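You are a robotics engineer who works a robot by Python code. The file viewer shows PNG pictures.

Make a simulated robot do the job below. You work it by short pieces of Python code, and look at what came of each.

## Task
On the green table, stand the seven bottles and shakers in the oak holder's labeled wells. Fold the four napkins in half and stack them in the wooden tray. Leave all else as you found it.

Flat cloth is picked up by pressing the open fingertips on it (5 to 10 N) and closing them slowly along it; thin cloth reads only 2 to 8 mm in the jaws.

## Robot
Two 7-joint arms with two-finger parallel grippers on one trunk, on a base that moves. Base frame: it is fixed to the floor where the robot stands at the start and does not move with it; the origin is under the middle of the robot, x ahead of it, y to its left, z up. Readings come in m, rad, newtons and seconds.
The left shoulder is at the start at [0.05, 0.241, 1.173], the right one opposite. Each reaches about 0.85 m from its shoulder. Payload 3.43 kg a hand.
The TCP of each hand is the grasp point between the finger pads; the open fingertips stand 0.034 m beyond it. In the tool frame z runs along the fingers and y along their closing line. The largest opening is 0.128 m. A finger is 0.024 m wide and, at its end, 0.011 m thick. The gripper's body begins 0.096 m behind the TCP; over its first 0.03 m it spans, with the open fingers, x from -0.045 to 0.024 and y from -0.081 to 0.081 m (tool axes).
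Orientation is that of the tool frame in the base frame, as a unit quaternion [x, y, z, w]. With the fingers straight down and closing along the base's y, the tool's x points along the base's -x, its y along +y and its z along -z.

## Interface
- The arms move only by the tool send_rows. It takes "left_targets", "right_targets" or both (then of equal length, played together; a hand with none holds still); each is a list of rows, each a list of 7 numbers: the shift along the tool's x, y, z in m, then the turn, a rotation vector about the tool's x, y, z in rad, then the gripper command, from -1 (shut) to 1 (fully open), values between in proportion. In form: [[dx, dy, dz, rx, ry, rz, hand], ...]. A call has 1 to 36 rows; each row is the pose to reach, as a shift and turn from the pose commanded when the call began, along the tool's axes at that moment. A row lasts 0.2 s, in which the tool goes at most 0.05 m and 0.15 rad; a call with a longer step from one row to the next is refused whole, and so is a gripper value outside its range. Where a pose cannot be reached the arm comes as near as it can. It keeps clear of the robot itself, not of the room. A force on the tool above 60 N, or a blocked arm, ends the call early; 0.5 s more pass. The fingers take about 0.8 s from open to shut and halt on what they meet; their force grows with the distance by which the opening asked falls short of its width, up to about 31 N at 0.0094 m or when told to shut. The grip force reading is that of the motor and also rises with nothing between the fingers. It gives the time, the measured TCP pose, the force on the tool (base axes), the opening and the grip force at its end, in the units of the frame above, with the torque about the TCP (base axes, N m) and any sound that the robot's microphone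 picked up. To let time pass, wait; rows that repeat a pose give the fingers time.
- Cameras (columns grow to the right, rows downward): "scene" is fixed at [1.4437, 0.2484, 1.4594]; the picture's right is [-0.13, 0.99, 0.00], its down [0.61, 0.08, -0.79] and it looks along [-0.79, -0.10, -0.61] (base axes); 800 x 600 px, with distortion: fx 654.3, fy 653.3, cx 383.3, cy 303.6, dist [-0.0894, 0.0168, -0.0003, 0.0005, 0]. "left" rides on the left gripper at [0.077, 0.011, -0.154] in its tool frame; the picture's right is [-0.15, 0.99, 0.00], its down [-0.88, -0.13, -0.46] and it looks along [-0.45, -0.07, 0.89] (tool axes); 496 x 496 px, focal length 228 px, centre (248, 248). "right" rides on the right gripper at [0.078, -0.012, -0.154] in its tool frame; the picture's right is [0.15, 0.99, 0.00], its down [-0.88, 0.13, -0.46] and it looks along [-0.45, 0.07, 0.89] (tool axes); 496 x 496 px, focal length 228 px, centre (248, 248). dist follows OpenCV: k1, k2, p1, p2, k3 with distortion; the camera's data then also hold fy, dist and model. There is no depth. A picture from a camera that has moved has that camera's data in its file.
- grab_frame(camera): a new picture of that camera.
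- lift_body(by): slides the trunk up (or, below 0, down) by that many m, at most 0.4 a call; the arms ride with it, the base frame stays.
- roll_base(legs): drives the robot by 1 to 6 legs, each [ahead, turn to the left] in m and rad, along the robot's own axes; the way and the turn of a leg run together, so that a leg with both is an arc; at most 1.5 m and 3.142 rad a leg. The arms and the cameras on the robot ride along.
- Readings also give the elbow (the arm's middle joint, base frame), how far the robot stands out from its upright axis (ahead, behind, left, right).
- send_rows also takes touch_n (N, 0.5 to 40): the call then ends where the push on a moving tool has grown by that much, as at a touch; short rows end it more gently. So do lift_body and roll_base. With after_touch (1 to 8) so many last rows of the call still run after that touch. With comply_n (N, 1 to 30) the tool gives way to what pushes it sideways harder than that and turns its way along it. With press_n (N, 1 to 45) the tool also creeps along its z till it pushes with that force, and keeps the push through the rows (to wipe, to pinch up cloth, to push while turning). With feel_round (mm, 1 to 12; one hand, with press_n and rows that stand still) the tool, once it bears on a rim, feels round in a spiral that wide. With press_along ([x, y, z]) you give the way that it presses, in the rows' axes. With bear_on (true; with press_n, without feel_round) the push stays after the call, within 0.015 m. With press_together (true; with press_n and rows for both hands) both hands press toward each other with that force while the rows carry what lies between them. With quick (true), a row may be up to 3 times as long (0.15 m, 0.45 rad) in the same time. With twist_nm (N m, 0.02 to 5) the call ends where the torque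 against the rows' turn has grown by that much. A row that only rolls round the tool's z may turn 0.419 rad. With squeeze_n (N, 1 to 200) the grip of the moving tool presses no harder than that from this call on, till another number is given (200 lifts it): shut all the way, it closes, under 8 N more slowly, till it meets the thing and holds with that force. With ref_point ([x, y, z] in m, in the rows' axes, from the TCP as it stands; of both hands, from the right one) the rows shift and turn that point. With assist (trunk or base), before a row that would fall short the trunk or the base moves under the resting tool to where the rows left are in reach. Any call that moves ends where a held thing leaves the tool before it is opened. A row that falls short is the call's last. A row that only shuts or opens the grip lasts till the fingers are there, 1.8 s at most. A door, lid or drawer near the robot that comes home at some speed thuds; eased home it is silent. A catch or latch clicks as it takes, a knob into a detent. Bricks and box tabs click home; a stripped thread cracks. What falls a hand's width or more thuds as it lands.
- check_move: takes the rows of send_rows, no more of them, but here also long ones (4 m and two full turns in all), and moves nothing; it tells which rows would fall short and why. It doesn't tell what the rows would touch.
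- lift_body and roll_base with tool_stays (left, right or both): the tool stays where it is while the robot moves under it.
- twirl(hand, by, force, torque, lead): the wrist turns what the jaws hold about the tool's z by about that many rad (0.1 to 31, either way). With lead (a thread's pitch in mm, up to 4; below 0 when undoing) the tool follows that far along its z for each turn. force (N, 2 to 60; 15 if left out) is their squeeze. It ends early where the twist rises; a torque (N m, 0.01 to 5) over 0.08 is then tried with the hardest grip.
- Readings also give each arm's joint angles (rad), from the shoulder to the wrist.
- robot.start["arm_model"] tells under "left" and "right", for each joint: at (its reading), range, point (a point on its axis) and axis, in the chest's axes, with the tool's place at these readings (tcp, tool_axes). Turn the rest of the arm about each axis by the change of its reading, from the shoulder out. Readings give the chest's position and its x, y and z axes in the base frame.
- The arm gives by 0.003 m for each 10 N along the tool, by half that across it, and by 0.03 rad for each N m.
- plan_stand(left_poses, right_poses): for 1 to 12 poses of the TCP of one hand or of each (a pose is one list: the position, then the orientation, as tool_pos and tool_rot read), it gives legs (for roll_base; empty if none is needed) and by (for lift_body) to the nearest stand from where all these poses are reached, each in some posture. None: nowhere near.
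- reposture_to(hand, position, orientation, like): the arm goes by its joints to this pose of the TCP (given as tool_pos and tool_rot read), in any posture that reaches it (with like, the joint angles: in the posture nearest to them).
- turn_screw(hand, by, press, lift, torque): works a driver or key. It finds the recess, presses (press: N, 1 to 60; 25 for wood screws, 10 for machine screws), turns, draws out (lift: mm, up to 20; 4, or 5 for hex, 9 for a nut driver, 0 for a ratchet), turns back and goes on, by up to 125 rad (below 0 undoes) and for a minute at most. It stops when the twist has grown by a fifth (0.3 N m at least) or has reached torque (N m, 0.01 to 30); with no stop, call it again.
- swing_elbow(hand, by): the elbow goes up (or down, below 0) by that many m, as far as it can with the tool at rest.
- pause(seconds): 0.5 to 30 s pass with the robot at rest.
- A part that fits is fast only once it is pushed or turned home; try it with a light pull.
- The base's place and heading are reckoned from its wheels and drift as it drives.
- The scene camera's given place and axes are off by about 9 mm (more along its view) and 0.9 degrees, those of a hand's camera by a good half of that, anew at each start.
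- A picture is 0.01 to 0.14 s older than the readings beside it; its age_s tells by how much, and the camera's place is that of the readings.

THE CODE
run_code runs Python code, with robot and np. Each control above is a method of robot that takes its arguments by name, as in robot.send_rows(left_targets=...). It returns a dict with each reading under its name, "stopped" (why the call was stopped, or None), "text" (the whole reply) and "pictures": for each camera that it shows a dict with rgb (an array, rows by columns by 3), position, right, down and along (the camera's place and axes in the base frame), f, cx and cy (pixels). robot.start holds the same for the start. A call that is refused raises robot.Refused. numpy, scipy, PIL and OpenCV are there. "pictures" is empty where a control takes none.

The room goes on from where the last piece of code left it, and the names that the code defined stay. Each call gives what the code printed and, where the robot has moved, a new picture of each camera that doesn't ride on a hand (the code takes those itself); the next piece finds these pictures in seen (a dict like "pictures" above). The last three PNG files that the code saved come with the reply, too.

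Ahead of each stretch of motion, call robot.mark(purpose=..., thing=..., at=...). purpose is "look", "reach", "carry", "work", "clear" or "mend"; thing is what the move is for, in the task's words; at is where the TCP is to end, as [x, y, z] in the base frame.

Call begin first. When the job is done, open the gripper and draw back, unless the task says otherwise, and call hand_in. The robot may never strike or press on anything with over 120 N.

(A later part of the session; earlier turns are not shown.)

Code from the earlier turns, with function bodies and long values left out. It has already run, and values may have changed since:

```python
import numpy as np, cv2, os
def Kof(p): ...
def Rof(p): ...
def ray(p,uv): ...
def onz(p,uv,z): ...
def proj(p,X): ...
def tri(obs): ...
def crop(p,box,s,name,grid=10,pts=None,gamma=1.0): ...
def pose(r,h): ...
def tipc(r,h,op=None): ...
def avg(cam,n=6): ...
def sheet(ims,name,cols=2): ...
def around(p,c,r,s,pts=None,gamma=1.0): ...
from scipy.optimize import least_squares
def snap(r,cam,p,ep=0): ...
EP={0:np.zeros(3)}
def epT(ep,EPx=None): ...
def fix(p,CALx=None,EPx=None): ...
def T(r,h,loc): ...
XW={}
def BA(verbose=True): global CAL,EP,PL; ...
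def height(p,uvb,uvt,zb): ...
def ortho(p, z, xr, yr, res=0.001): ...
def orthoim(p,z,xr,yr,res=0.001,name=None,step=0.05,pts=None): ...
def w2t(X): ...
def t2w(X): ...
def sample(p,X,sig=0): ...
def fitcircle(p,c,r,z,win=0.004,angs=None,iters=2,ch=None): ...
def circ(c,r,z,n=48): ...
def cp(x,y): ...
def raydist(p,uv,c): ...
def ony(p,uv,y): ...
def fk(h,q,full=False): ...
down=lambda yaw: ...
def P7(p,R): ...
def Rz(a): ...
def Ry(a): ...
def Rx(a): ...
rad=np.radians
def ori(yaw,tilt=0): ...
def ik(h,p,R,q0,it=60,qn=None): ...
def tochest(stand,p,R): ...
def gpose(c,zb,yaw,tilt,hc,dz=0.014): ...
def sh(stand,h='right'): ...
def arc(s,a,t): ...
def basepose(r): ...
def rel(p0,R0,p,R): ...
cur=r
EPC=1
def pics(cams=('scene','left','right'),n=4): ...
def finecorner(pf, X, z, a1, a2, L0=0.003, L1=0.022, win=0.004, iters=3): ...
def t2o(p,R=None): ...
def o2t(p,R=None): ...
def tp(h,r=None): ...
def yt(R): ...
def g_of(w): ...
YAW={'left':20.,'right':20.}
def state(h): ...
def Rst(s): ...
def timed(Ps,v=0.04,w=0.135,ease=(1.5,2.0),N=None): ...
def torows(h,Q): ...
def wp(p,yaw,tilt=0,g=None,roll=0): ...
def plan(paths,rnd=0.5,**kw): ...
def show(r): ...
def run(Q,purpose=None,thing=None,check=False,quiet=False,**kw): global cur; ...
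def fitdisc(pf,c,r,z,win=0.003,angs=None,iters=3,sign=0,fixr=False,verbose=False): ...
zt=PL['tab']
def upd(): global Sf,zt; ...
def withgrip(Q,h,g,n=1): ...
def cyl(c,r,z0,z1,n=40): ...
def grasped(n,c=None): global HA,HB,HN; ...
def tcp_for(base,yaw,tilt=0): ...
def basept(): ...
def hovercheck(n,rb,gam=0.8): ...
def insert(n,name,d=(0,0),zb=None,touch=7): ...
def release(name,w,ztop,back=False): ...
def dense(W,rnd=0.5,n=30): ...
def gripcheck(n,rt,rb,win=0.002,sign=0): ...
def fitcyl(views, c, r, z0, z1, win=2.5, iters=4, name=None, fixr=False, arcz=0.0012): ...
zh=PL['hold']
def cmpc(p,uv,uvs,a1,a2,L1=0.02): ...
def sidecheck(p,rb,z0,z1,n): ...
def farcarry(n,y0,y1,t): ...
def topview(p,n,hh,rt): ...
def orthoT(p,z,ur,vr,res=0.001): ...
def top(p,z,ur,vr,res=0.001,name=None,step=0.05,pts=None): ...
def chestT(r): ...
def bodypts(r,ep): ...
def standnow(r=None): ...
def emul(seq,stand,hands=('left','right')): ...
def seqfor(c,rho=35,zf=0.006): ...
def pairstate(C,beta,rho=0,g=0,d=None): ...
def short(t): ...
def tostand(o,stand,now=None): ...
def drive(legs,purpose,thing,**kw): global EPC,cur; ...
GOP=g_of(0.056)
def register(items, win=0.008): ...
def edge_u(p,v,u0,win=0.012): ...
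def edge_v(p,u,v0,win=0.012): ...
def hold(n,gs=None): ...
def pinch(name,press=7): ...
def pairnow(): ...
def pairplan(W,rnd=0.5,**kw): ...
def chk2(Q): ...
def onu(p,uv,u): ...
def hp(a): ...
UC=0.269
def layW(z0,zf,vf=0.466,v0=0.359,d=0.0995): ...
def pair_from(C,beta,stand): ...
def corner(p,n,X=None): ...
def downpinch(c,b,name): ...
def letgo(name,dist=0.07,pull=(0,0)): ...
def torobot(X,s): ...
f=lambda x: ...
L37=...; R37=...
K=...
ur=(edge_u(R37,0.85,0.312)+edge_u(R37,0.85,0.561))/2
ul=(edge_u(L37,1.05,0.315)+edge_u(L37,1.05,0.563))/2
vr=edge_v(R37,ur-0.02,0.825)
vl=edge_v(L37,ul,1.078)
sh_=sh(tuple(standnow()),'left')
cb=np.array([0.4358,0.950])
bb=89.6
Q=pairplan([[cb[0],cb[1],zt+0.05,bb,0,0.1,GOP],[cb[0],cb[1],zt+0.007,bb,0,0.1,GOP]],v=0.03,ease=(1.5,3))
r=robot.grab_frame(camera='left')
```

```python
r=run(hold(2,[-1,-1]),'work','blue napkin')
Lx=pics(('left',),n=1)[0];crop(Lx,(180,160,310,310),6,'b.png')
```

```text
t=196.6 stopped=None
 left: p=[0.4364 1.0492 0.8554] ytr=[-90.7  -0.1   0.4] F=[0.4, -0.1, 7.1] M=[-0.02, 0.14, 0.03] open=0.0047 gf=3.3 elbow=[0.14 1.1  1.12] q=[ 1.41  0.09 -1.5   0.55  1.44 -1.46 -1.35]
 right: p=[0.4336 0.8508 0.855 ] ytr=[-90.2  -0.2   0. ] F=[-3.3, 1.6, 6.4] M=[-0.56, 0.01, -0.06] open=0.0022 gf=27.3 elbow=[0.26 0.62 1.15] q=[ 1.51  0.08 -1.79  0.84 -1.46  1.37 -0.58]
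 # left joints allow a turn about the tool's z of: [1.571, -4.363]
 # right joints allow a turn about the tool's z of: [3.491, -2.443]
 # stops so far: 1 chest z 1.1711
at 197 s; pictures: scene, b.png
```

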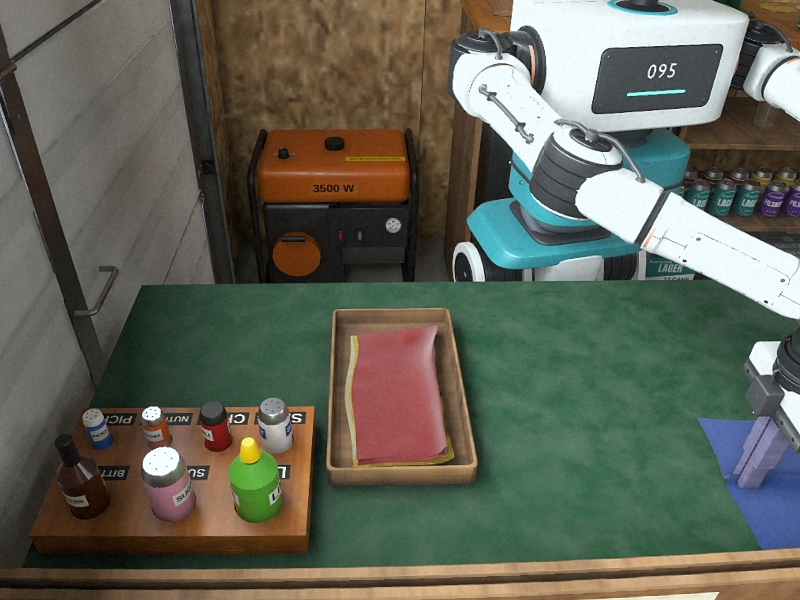

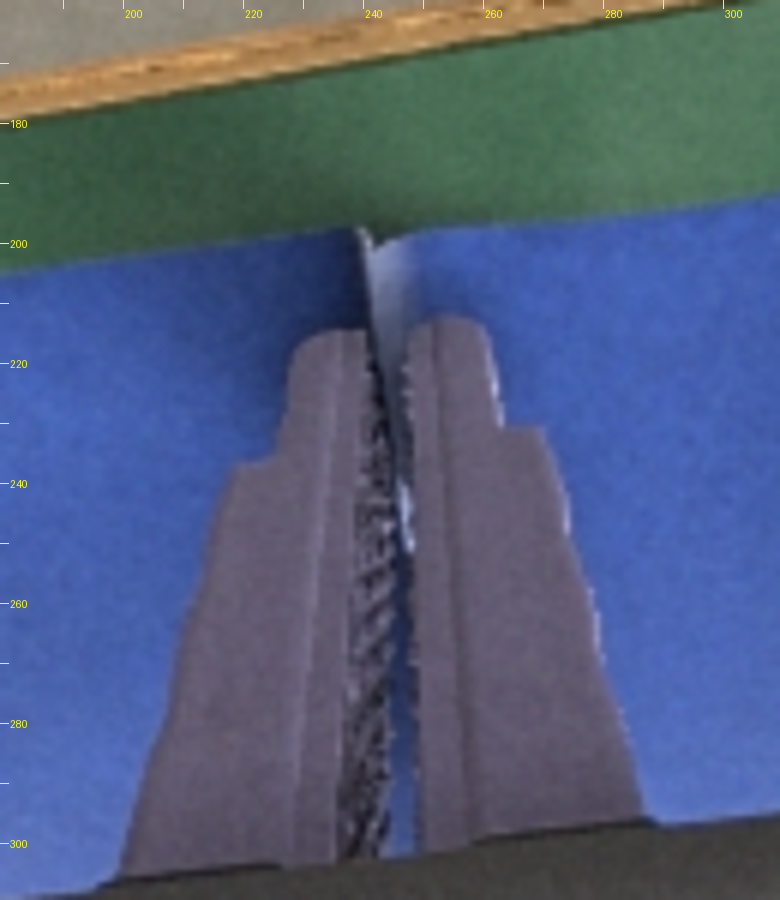

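```python
s=state('left')
Q={'left':np.array([np.r_[s,g_of(0.013)],np.r_[s,-1.0],np.r_[s,-1.0]])}
r=run(Q,'mend','blue napkin',squeeze_n=200)
Lx,Rx_=pics(('left','right'),n=2)
sheet([crop(Lx,(100,100,400,340),3,'b.png'),crop(Rx_,(100,100,400,340),3,'b.png')],'b.png')
```

```text
t=199.6 stopped=None
 left: p=[0.437  1.0491 0.8555] ytr=[-90.4   0.1   0.1] F=[-1.7, 0.7, 4.0] M=[0.08, 0.07, 0.1] open=0.0019 gf=30.9 elbow=[0.14 1.09 1.12] q=[ 1.41  0.08 -1.49  0.52  1.44 -1.47 -1.36]
 right: p=[0.4337 0.8509 0.855 ] ytr=[-90.2  -0.   -0.2] F=[-3.5, 0.9, 6.9] M=[-0.56, 0.02, -0.05] open=0.0022 gf=27.0 elbow=[0.26 0.62 1.15] q=[ 1.51  0.08 -1.79  0.84 -1.46  1.37 -0.58]
 # left joints allow a turn about the tool's z of: [1.571, -4.363]
 # stops so far: 1 chest z 1.1712
at 200 s; pictures: scene, b.png
```

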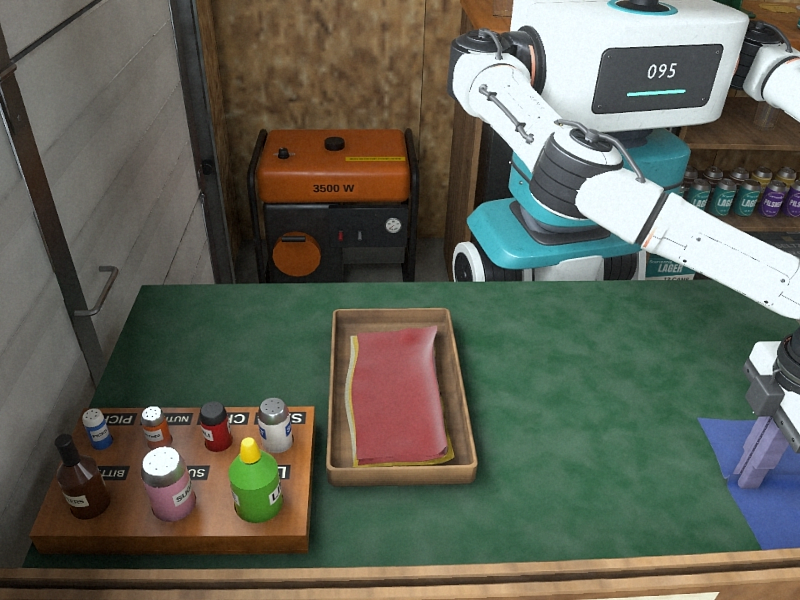

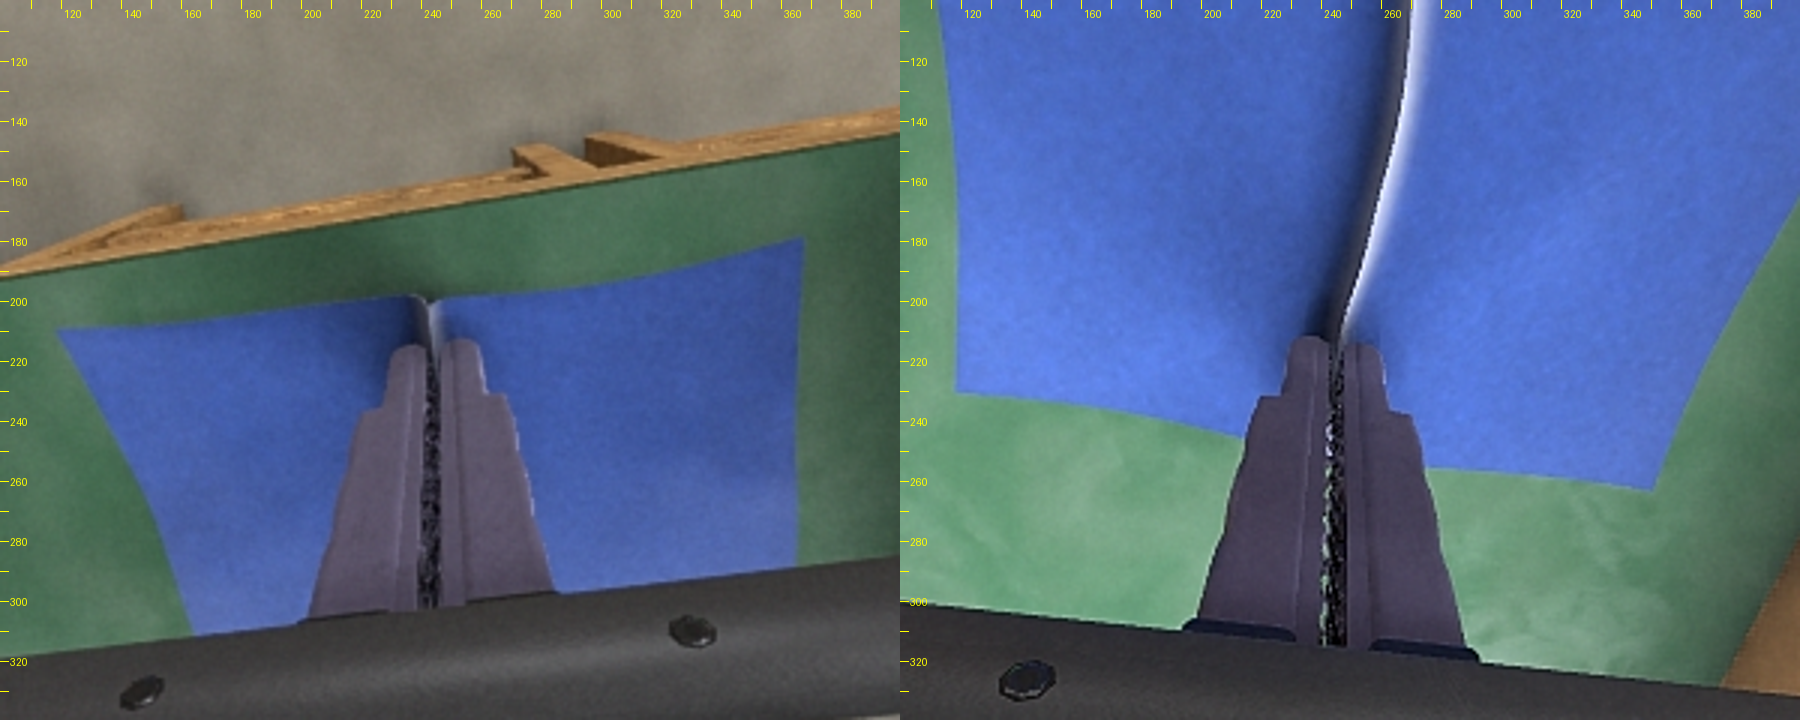

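```python
pn=pairnow()
Q=pairplan([[pn[0]-0.02,pn[1],zt+0.19,pn[3],0,0.0985,-1]],v=0.03,ease=(2,2))
if chk2(Q):
    r=run(Q,'work','blue napkin')
    S38,L38,R38=pics(n=2)
    sheet([crop(L38,(100,40,400,340),3,'b.png'),crop(R38,(100,40,400,340),3,'b.png')],'b.png')
    sn=standnow();now_o={h:np.r_[state(h),-1] for h in('left','right')}
    for legs in([[-0.08,-0.95]],[[-0.03,0],[-0.05,-0.95]],[[-0.03,0],[-0.045,-0.88]]):
        s=np.array([sn[0],sn[1],rad(sn[2])]);gaps=[]
        for a,t in legs:
            for k in np.linspace(0,1,6): q=arc(s,a*k,t*k);gaps.append(-q[0]-0.07*np.cos(q[2])-0.195*abs(np.sin(q[2])))
            s=arc(s,a,t)
        TB=(s[0],s[1],np.degrees(s[2]),sn[3]);o=tostand(now_o,sn,np.array(TB))
        sq=[o,pairstate([UC,0.39,zt+0.18],18,20),pairstate([UC,0.368,zt+0.165],0,35),pairstate([UC,0.355,0.95],0,35),pairstate([UC,0.425,0.90],0,35),pairstate([UC,0.475,0.858],0,35),pairstate([UC,0.515,0.915],0,35)]
        print(legs,np.round(TB,3),np.round(min(gaps[1:]),3),{h:o[h][:3].round(3).tolist() for h in o},short(emul(sq,TB)))
```

```text
9 rows: every row is in reach
t=201.8 stopped=None
 left: p=[0.4173 1.0494 1.0371] ytr=[-91.1   0.2  -0.2] F=[0.3, -0.1, -1.3] M=[-0.32, 0.21, 0.15] open=0.0019 gf=30.7 elbow=[0.13 1.13 1.21] q=[ 1.69  0.18 -1.41  0.74  1.52 -1.78 -1.26]
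 right: p=[0.4139 0.8506 1.0364] ytr=[-91.1  -0.2   0.1] F=[0.8, 2.5, -0.7] M=[-0.41, 0.06, 0.03] open=0.0019 gf=27.0 elbow=[0.25 0.6  1.24] q=[ 1.81  0.13 -1.66  0.98 -1.34  1.65 -0.48]
 # left joints allow a turn about the tool's z of: [1.745, -4.189]
 # right joints allow a turn about the tool's z of: [3.491, -2.443]
 # stops so far: 1 chest z 1.1709
[[-0.08, -0.95]] [ -0.224   0.792 -41.278   1.171] 0.043 {'left': [0.33, 0.492, 1.037], 'right': [0.166, 0.379, 1.036]} every row is in reach
[[-0.03, 0], [-0.05, -0.95]] [ -0.225   0.779 -41.278   1.171] 0.043 {'left': [0.329, 0.478, 1.037], 'right': [0.165, 0.365, 1.036]} right hand would fall short: row 7 (row 7: the arm would meet the robot's body; short by 0.023 m and 0.0 rad; no clear postur
[[-0.03, 0], [-0.045, -0.88]] [ -0.221   0.776 -37.267   1.171] 0.043 {'left': [0.352, 0.515, 1.037], 'right': [0.197, 0.391, 1.036]} every row is in reach
at 203 s; pictures: scene, b.png
```

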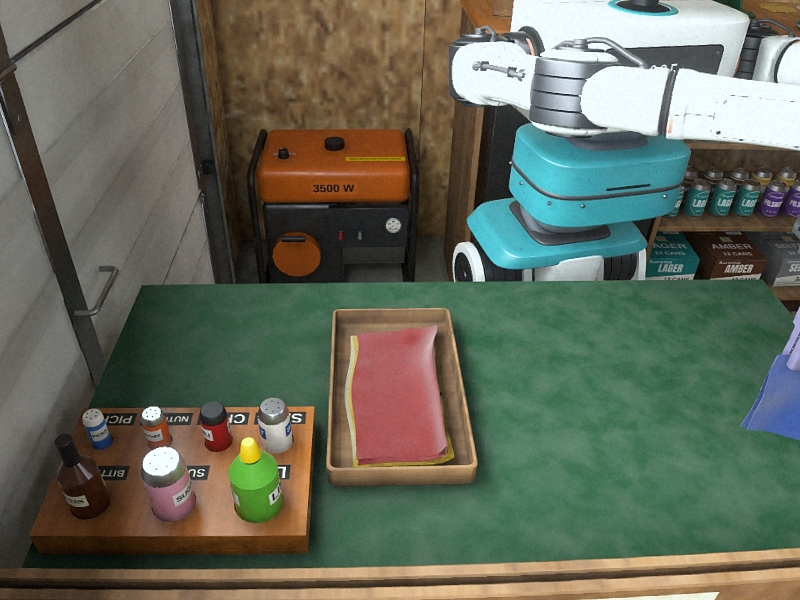

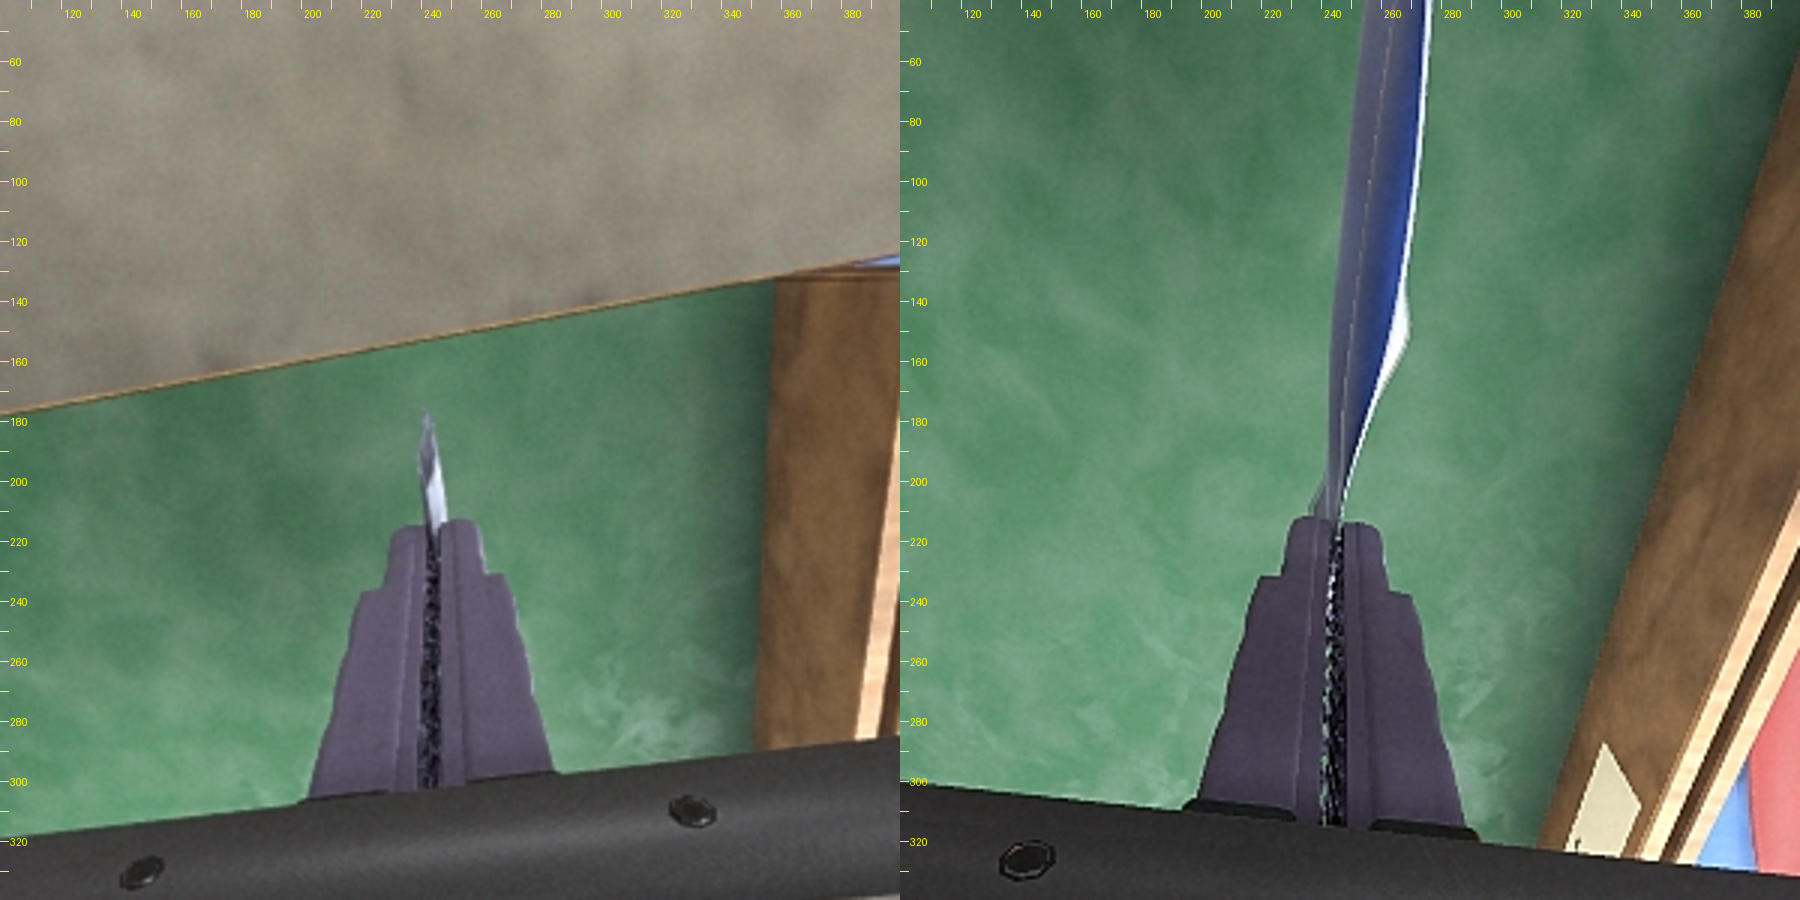

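```python
r=drive([[-0.08,-0.94]],'carry','blue napkin')
S39,L39,R39=pics(n=3);print(pairnow().round(4))
def traypts():
    o=[]
    for t in np.linspace(0,1,12): o+=[[0.116+0.309*t,0.333,0.852],[0.116+0.309*t,0.512,0.852],[0.116,0.333+0.179*t,0.852],[0.425,0.333+0.179*t,0.852]]
    return t2w(np.array(o))
def marks(p): pf=fix(p);return [proj(pf,XW[k]) for k in XW if k[:3] in('h_f','h_n')]+[proj(pf,XW['tcorner'])]+list(proj(pf,traypts()))
sheet([crop(p,(0,0,496,340),2,'b.png',pts=marks(p)) for p in(L39,R39)],'b.png')
```

```text
t=205.5 stopped=None
 left: p=[0.3313 0.4932 1.0365] ytr=[-1.45e+02  0.00e+00  1.00e-01] F=[-1.8, -2.1, 1.3] M=[0.38, -0.35, 0.15] open=0.0019 gf=30.8 elbow=[0.23 0.77 1.21] q=[ 1.69  0.19 -1.4   0.75  1.51 -1.78 -1.25]
 right: p=[0.1683 0.3796 1.0366] ytr=[-1.454e+02 -1.000e-01  0.000e+00] F=[0.4, 0.7, 0.7] M=[-0.11, -0.01, 0.03] open=0.0022 gf=27.0 elbow=[-0.13  0.36  1.24] q=[ 1.81  0.13 -1.66  0.97 -1.34  1.65 -0.48]
 # stops so far: 1 chest z 1.1709
stand [ -0.224   0.792 -41.11    1.171] planned [-0.224  0.792] -40.7
[ 0.2498  0.4364  1.0026 34.8632  0.0743  0.0992 -1.    ]
at 206 s; pictures: scene, b.png
```

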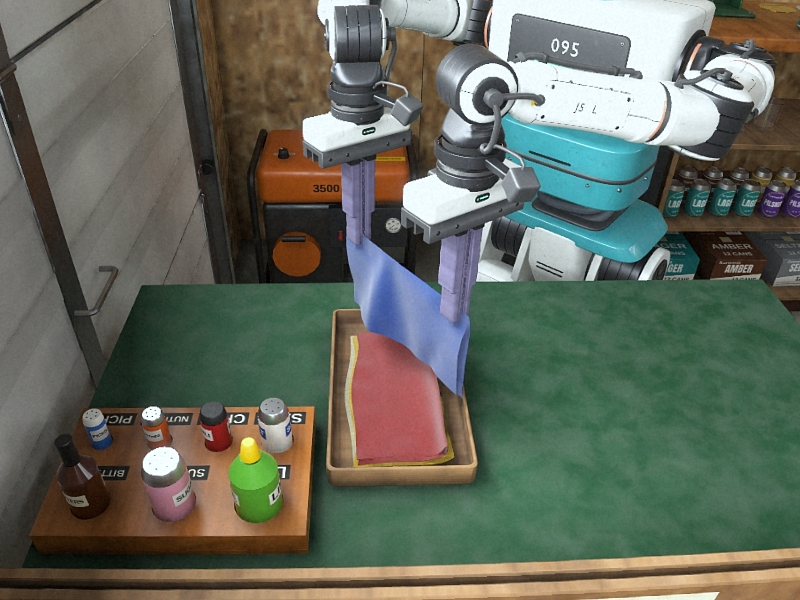

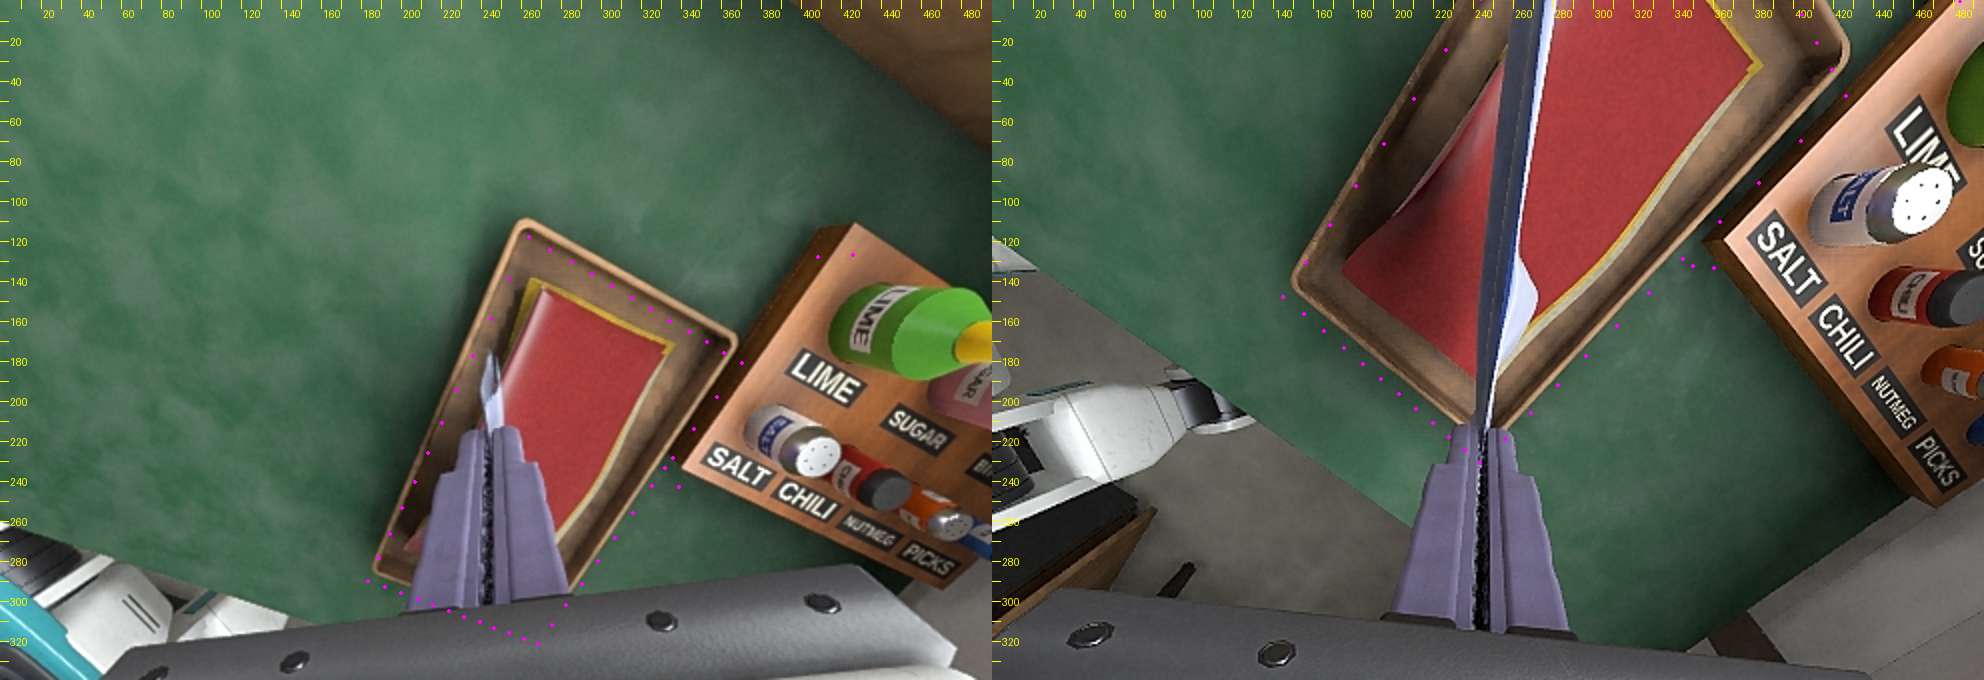

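```python
obs=[(L39,'h_fl',(427.5,111),(180,-90)),(L39,'h_nl',(341,233),(0,-90)),(R39,'h_nl',(366,119),(0,-90))]
for p,n,uv,a in obs:
    X0=onz(fix(p),uv,zh)
    X,e=finecorner(fix(p),X0,zh,*a)
    print(n,w2t(X0).round(4),w2t(X).round(4),round(e*1000,2),'model',w2t(XW[n]).round(4))
crop(L39,(0,0,496,496),2,'a.png',pts=marks(L39))
crop(R39,(0,0,496,496),2,'b.png',pts=marks(R39))
```

```text
h_fl [0.5275 0.3268 0.854 ] [0.5275 0.3277 0.854 ] 0.08 model [0.5134 0.3147 0.854 ]
h_nl [0.3386 0.3219 0.854 ] [0.3371 0.3228 0.854 ] 0.1 model [0.3227 0.3142 0.854 ]
h_nl [0.3369 0.3233 0.854 ] [0.3362 0.3235 0.854 ] 0.08 model [0.3227 0.3142 0.854 ]
at 206 s; pictures: a.png, b.png
```

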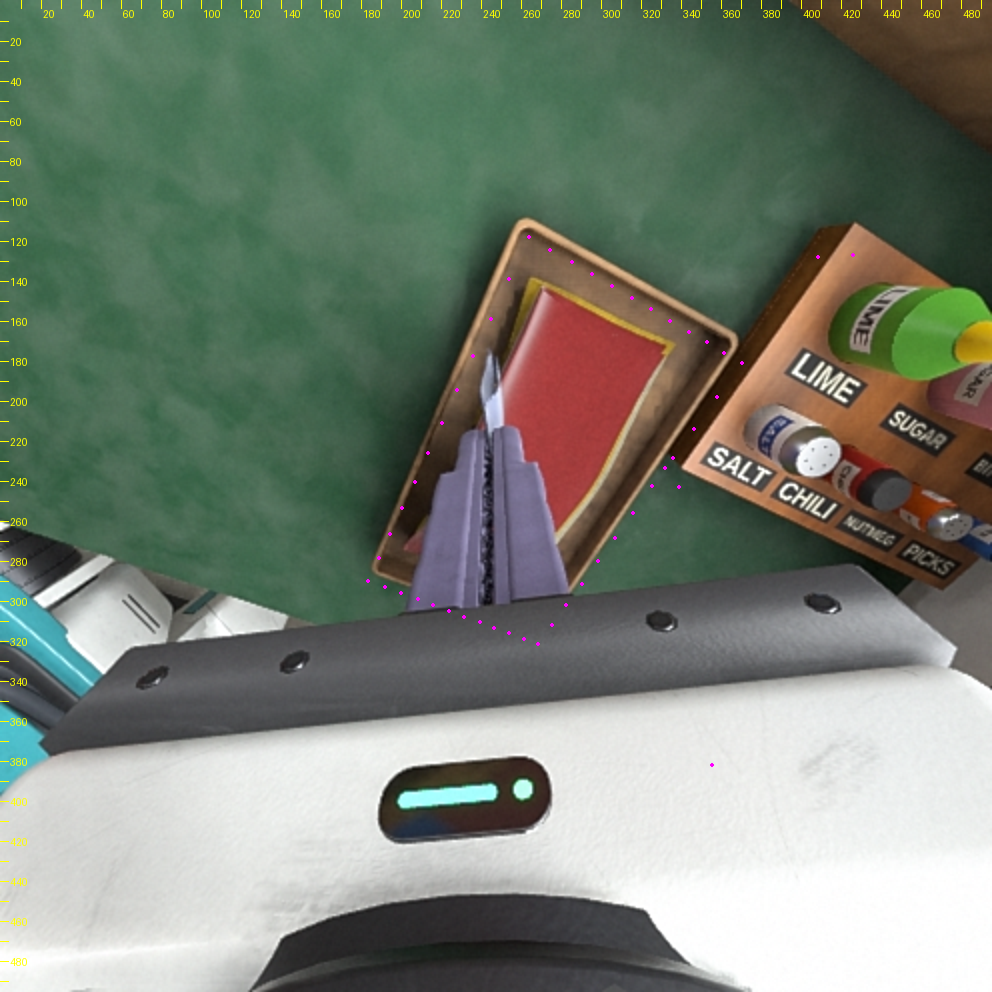

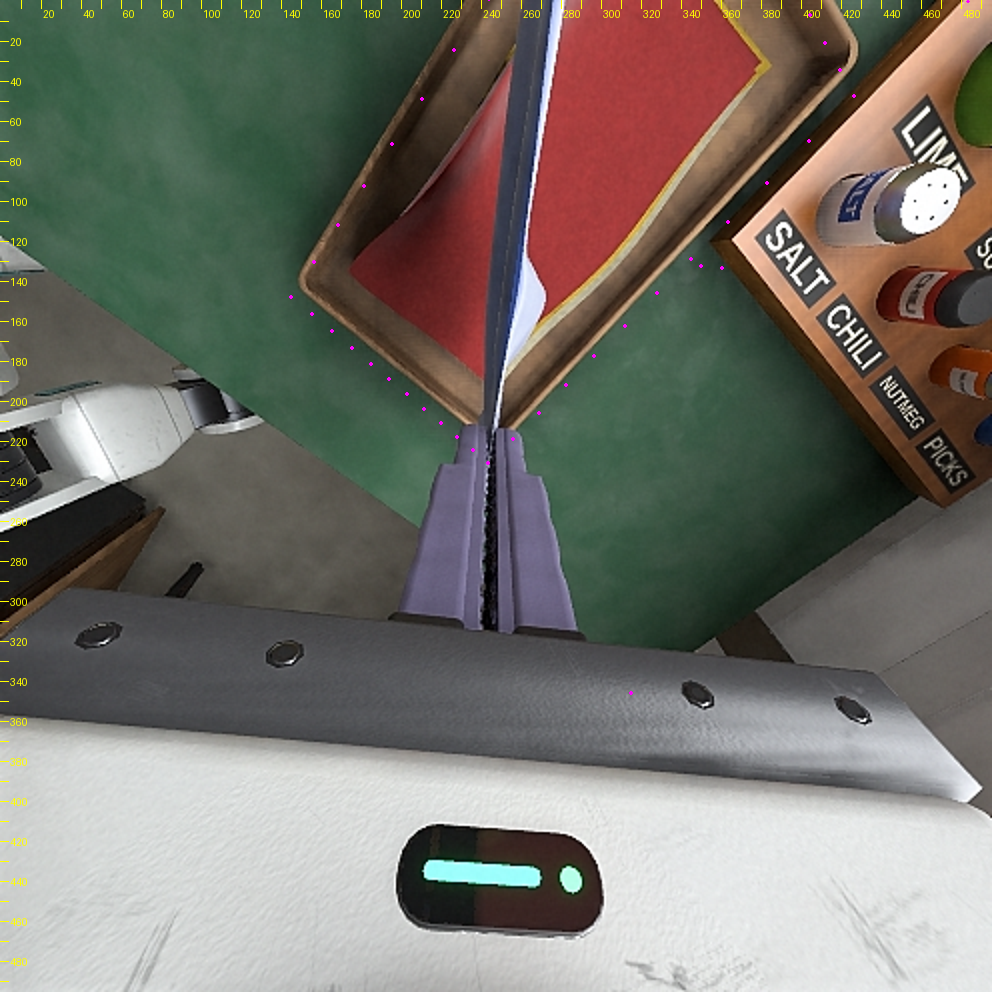

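```python
EP_old=EP[EPC].copy()
A=[];B=[]
for p,n,uv,a in obs:
    X,e=finecorner(fix(p),onz(fix(p),uv,zh),zh,*a);A.append(X[:2]);B.append(XW[n][:2])
A=np.array(A);B=np.array(B);m=A.mean(0)
f=lambda x:(((A-m)@Rz(x[2])[:2,:2].T+m+x[:2])-B).ravel()
s=least_squares(f,[0,0,0],x_scale=[.001,.001,.01]);x=s.x
Re,te=epT(EPC);Rn=Rz(x[2]);tn=Rn@(te-[*m,0])+[*m,0]+[x[0],x[1],0]
EP[EPC]=np.array([tn[0],tn[1],EP[EPC][2]+x[2]])
print(x,(s.fun*1000).round(1),EP[EPC])
print(pairnow().round(4),standnow().round(3),YAW,state('left').round(3),state('right').round(3))
tpts=w2t(traypts()) if True else None
ims=[top(p,0.852,(0.05,0.55),(0.22,0.60),0.0008,pts=[w2t(q) for q in traypts()]) for p in (L39,R39,S39)]
sheet(ims,'a.png',3)
crop(S39,(250,150,650,520),2.5,'b.png')
```

```text
[-0.0122767  -0.01230065 -0.02156949] [ 0.2  0.   0.4 -0.3 -0.6  0.3] [-0.0179861   0.01892041 -0.01797675]
[ 0.2383  0.4293  1.0026 33.6274  0.0743  0.0992 -1.    ] [ -0.227   0.795 -42.346   1.171] {'left': np.float64(-145.25605747797982), 'right': np.float64(-145.25605747797982)} [ 3.21000e-01  4.84000e-01  1.03600e+00 -1.46235e+02  4.20000e-02
  1.06000e-01] [ 1.56000e-01  3.74000e-01  1.03700e+00 -1.46597e+02 -1.07000e-01
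  4.20000e-02]
at 206 s; pictures: a.png, b.png
```

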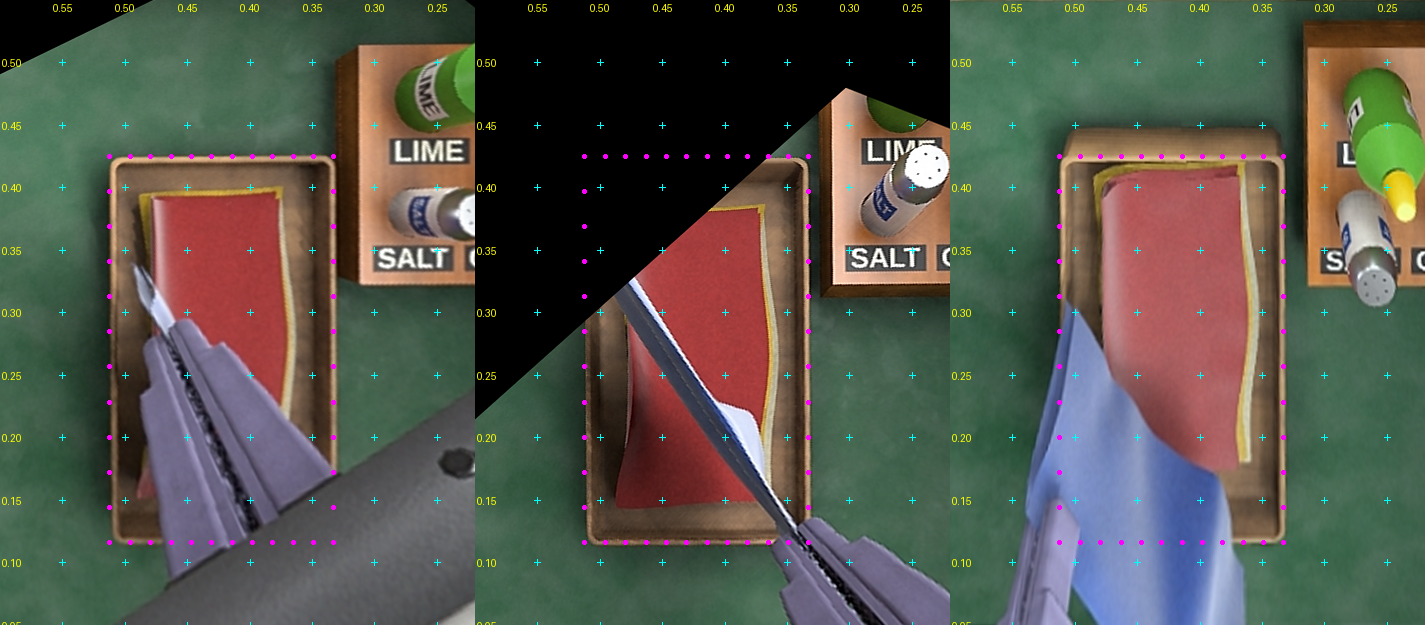

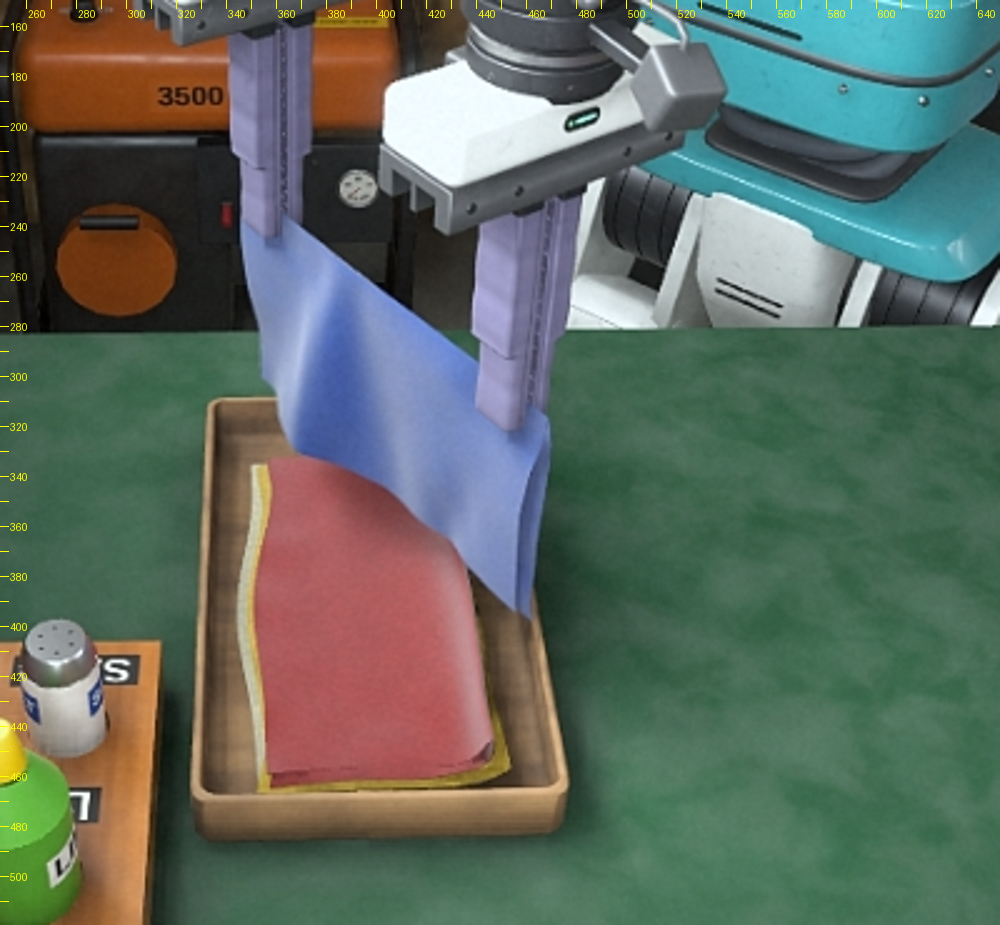

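```python
for h in YAW: YAW[h]=state(h)[3]
Q=pairplan([[UC,0.368,zt+0.165,0,35,0.099,-1]],v=0.036,w=0.12,ease=(2,3.5))
chk2(Q)
W=[[UC,0.368,zt+0.165,0,35,0.099,-1]]+layW(0.834,0.858,0.470,0.358)
Q2=pairplan(W,v=0.05,w=0.14,ease=(1,1))
chk2(Q2)
for k in Q2: print(k,Q2[k][[0,-1]].round(3))
print(cur['text'])
```

```text
10 rows: every row is in reach
11 rows: every row is in reach
left [[ 3.2500e-01  4.7700e-01  1.0350e+00 -1.4894e+02  4.1000e-02  2.9100e+00
  -1.0000e+00]
 [ 3.6900e-01  4.9000e-01  8.8600e-01 -1.8000e+02  0.0000e+00  3.5000e+01
  -1.0000e+00]]
right [[ 1.55000e-01  3.75000e-01  1.03500e+00 -1.49289e+02 -1.03000e-01
   2.84800e+00 -1.00000e+00]
 [ 1.70000e-01  4.90000e-01  8.86000e-01 -1.80000e+02  0.00000e+00
   3.50000e+01 -1.00000e+00]]
t: 205.5
left_tool_pos: [0.8613, 0.2566, 1.0365]
left_tool_rot: [0.929, 0.37, 0.0, 0.001]
left_force: [-1.8, -2.1, 1.3]
left_moment: [0.38, -0.35, 0.15]
left_opening: 0.0019
left_gripper_force: 30.8
left_joint angles: [1.688, 0.19, -1.405, 0.752, 1.511, -1.782, -1.248]
left_elbow: [0.719, 0.515, 1.21]
right_tool_pos: [0.7168, 0.1204, 1.0366]
right_tool_rot: [0.93, 0.367, 0.001, 0.0]
right_force: [0.4, 0.7, 0.7]
right_moment: [-0.11, -0.01, 0.03]
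right_opening: 0.0022
right_gripper_force: 27.0
right_joint angles: [1.81, 0.133, -1.66, 0.97, -1.344, 1.653, -0.485]
right_elbow: [0.423, 0.06, 1.242]
trunk travel left (down, up): [-0.342, 0.059]
robot x, y, heading: [0.2708, 0.4716, -0.568]
stands out: [0.68, 0.28, 0.35, 0.33]
chest position: [0.2686, 0.4711, 1.1709]
chest axes: [[0.8417, -0.5399, -0.0001], [0.5399, 0.8417, -0.0003], [0.0003, 0.0002, 1.0]]
stops so far: 1
at 206 s; pictures: scene
```

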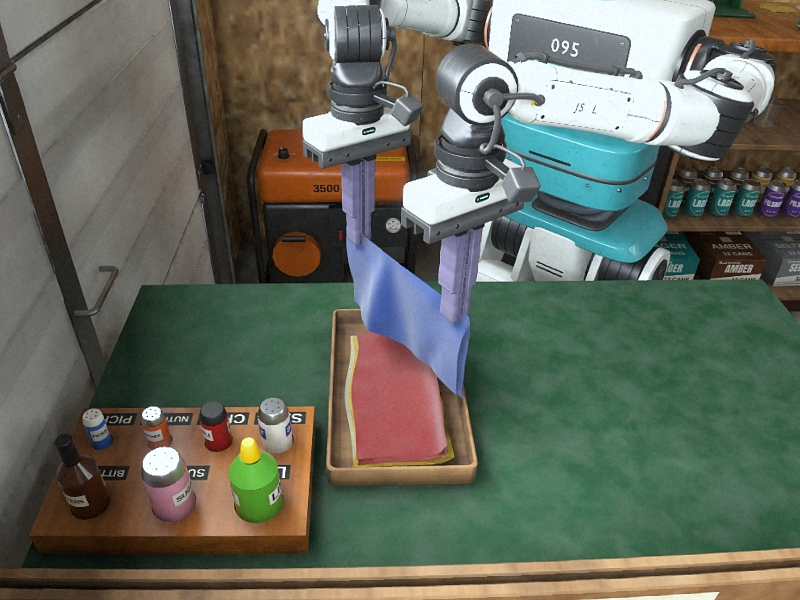

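```python
Q=pairplan([[UC,0.368,zt+0.165,0,35,0.099,-1]],v=0.036,w=0.12,ease=(2,3.5))
r=run(Q,'carry','blue napkin')
S40,L40,R40=pics()
print(pairnow().round(4))
crop(S40,(270,200,540,510),3,'a.png')
sheet([crop(L40,(0,0,496,496),1.5,'x.png',pts=marks(L40)),crop(R40,(0,0,496,496),1.5,'x.png',pts=marks(R40))],'b.png')
import os; os.remove('x.png')
```

```text
t=209.3 stopped=None
 left: p=[0.3671 0.3873 1.0114] ytr=[-1.799e+02 -1.000e-01  3.490e+01] F=[0.1, 0.2, 1.0] M=[0.2, 0.05, 0.02] open=0.0022 gf=30.5 elbow=[0.24 0.79 1.15] q=[ 1.49  0.3  -1.21  0.82  1.5  -1.19 -1.95]
 right: p=[0.1696 0.3877 1.01  ] ytr=[-180.     0.    34.9] F=[0.9, 0.9, 0.0] M=[-0.22, 0.0, 0.03] open=0.0022 gf=26.7 elbow=[-0.11  0.42  1.26] q=[ 1.88 -0.08 -1.92  1.19 -1.69  1.64  0.47]
 # left joints allow a turn about the tool's z of: [1.047, -4.887]
 # right joints allow a turn about the tool's z of: [2.443, -3.491]
 # stops so far: 1 chest z 1.171
[ 0.2683  0.368   0.9828 -0.1445 34.9258  0.0988 -1.    ]
at 210 s; pictures: scene, a.png, b.png
```

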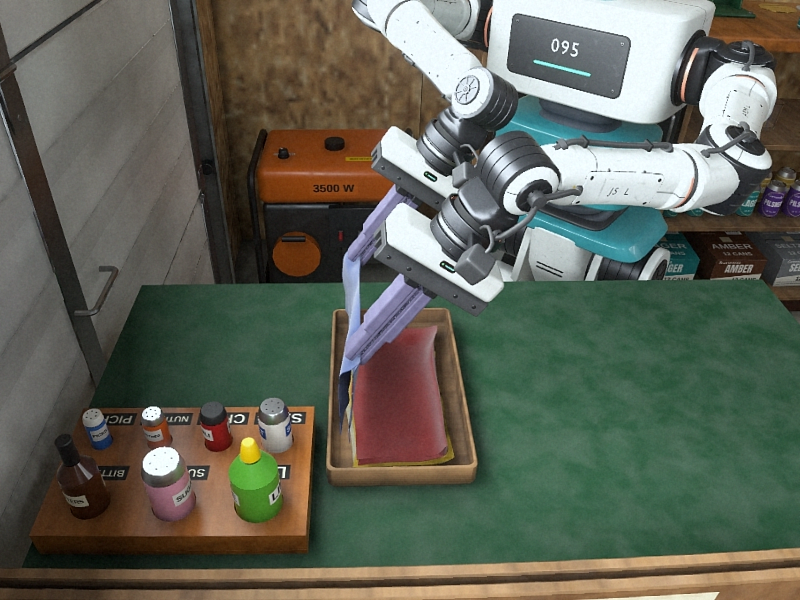

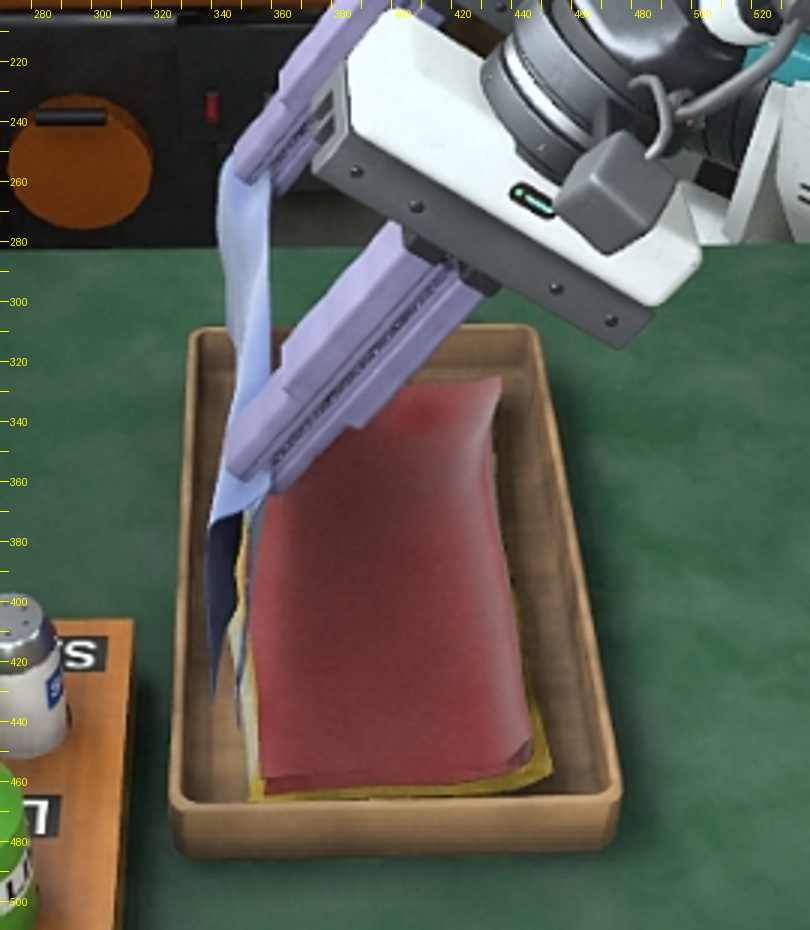

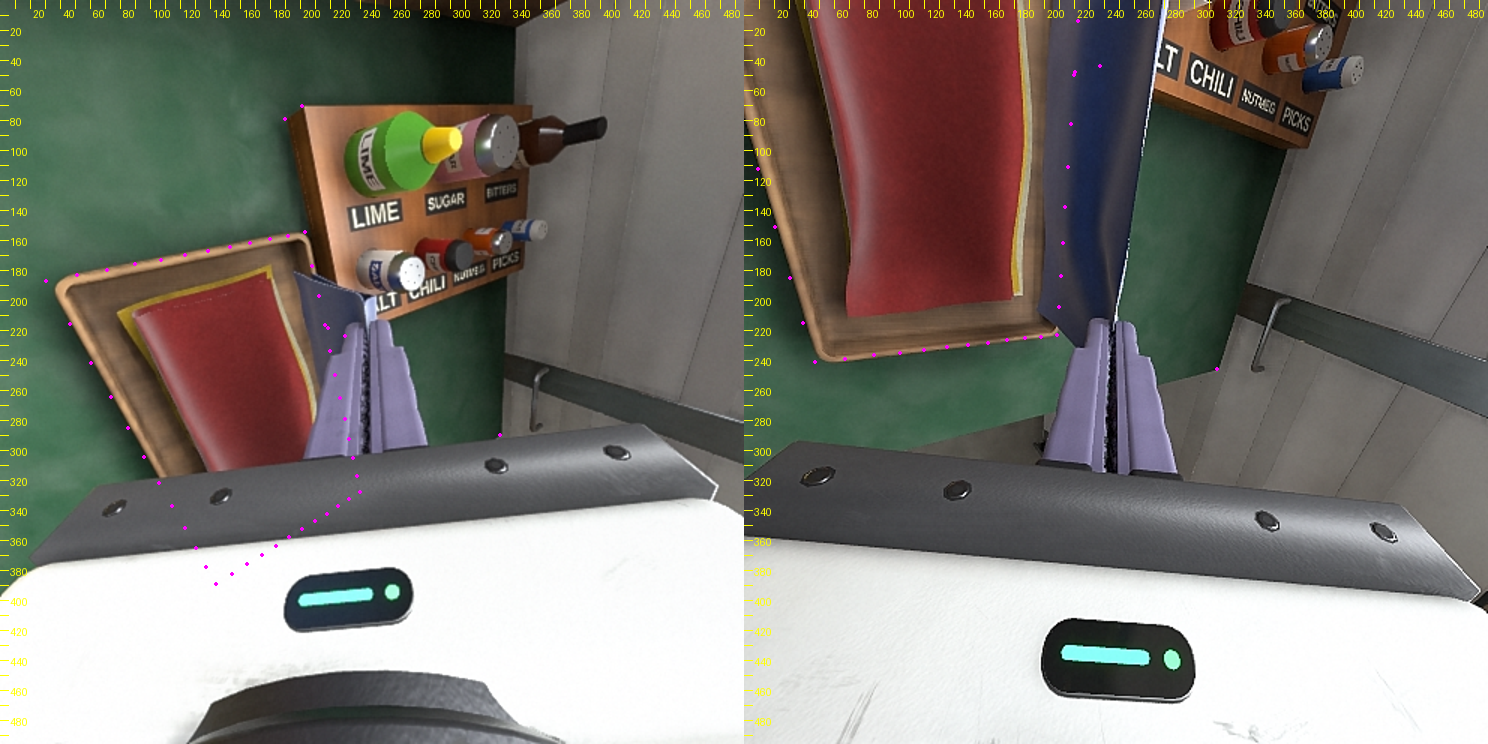

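```python
sheet([crop(L40,(170,150,270,250),8,'x.png'),crop(S40,(305,360,405,460),8,'x.png')],'a.png'); os.remove('x.png')
```

```text
at 210 s; pictures: a.png
```

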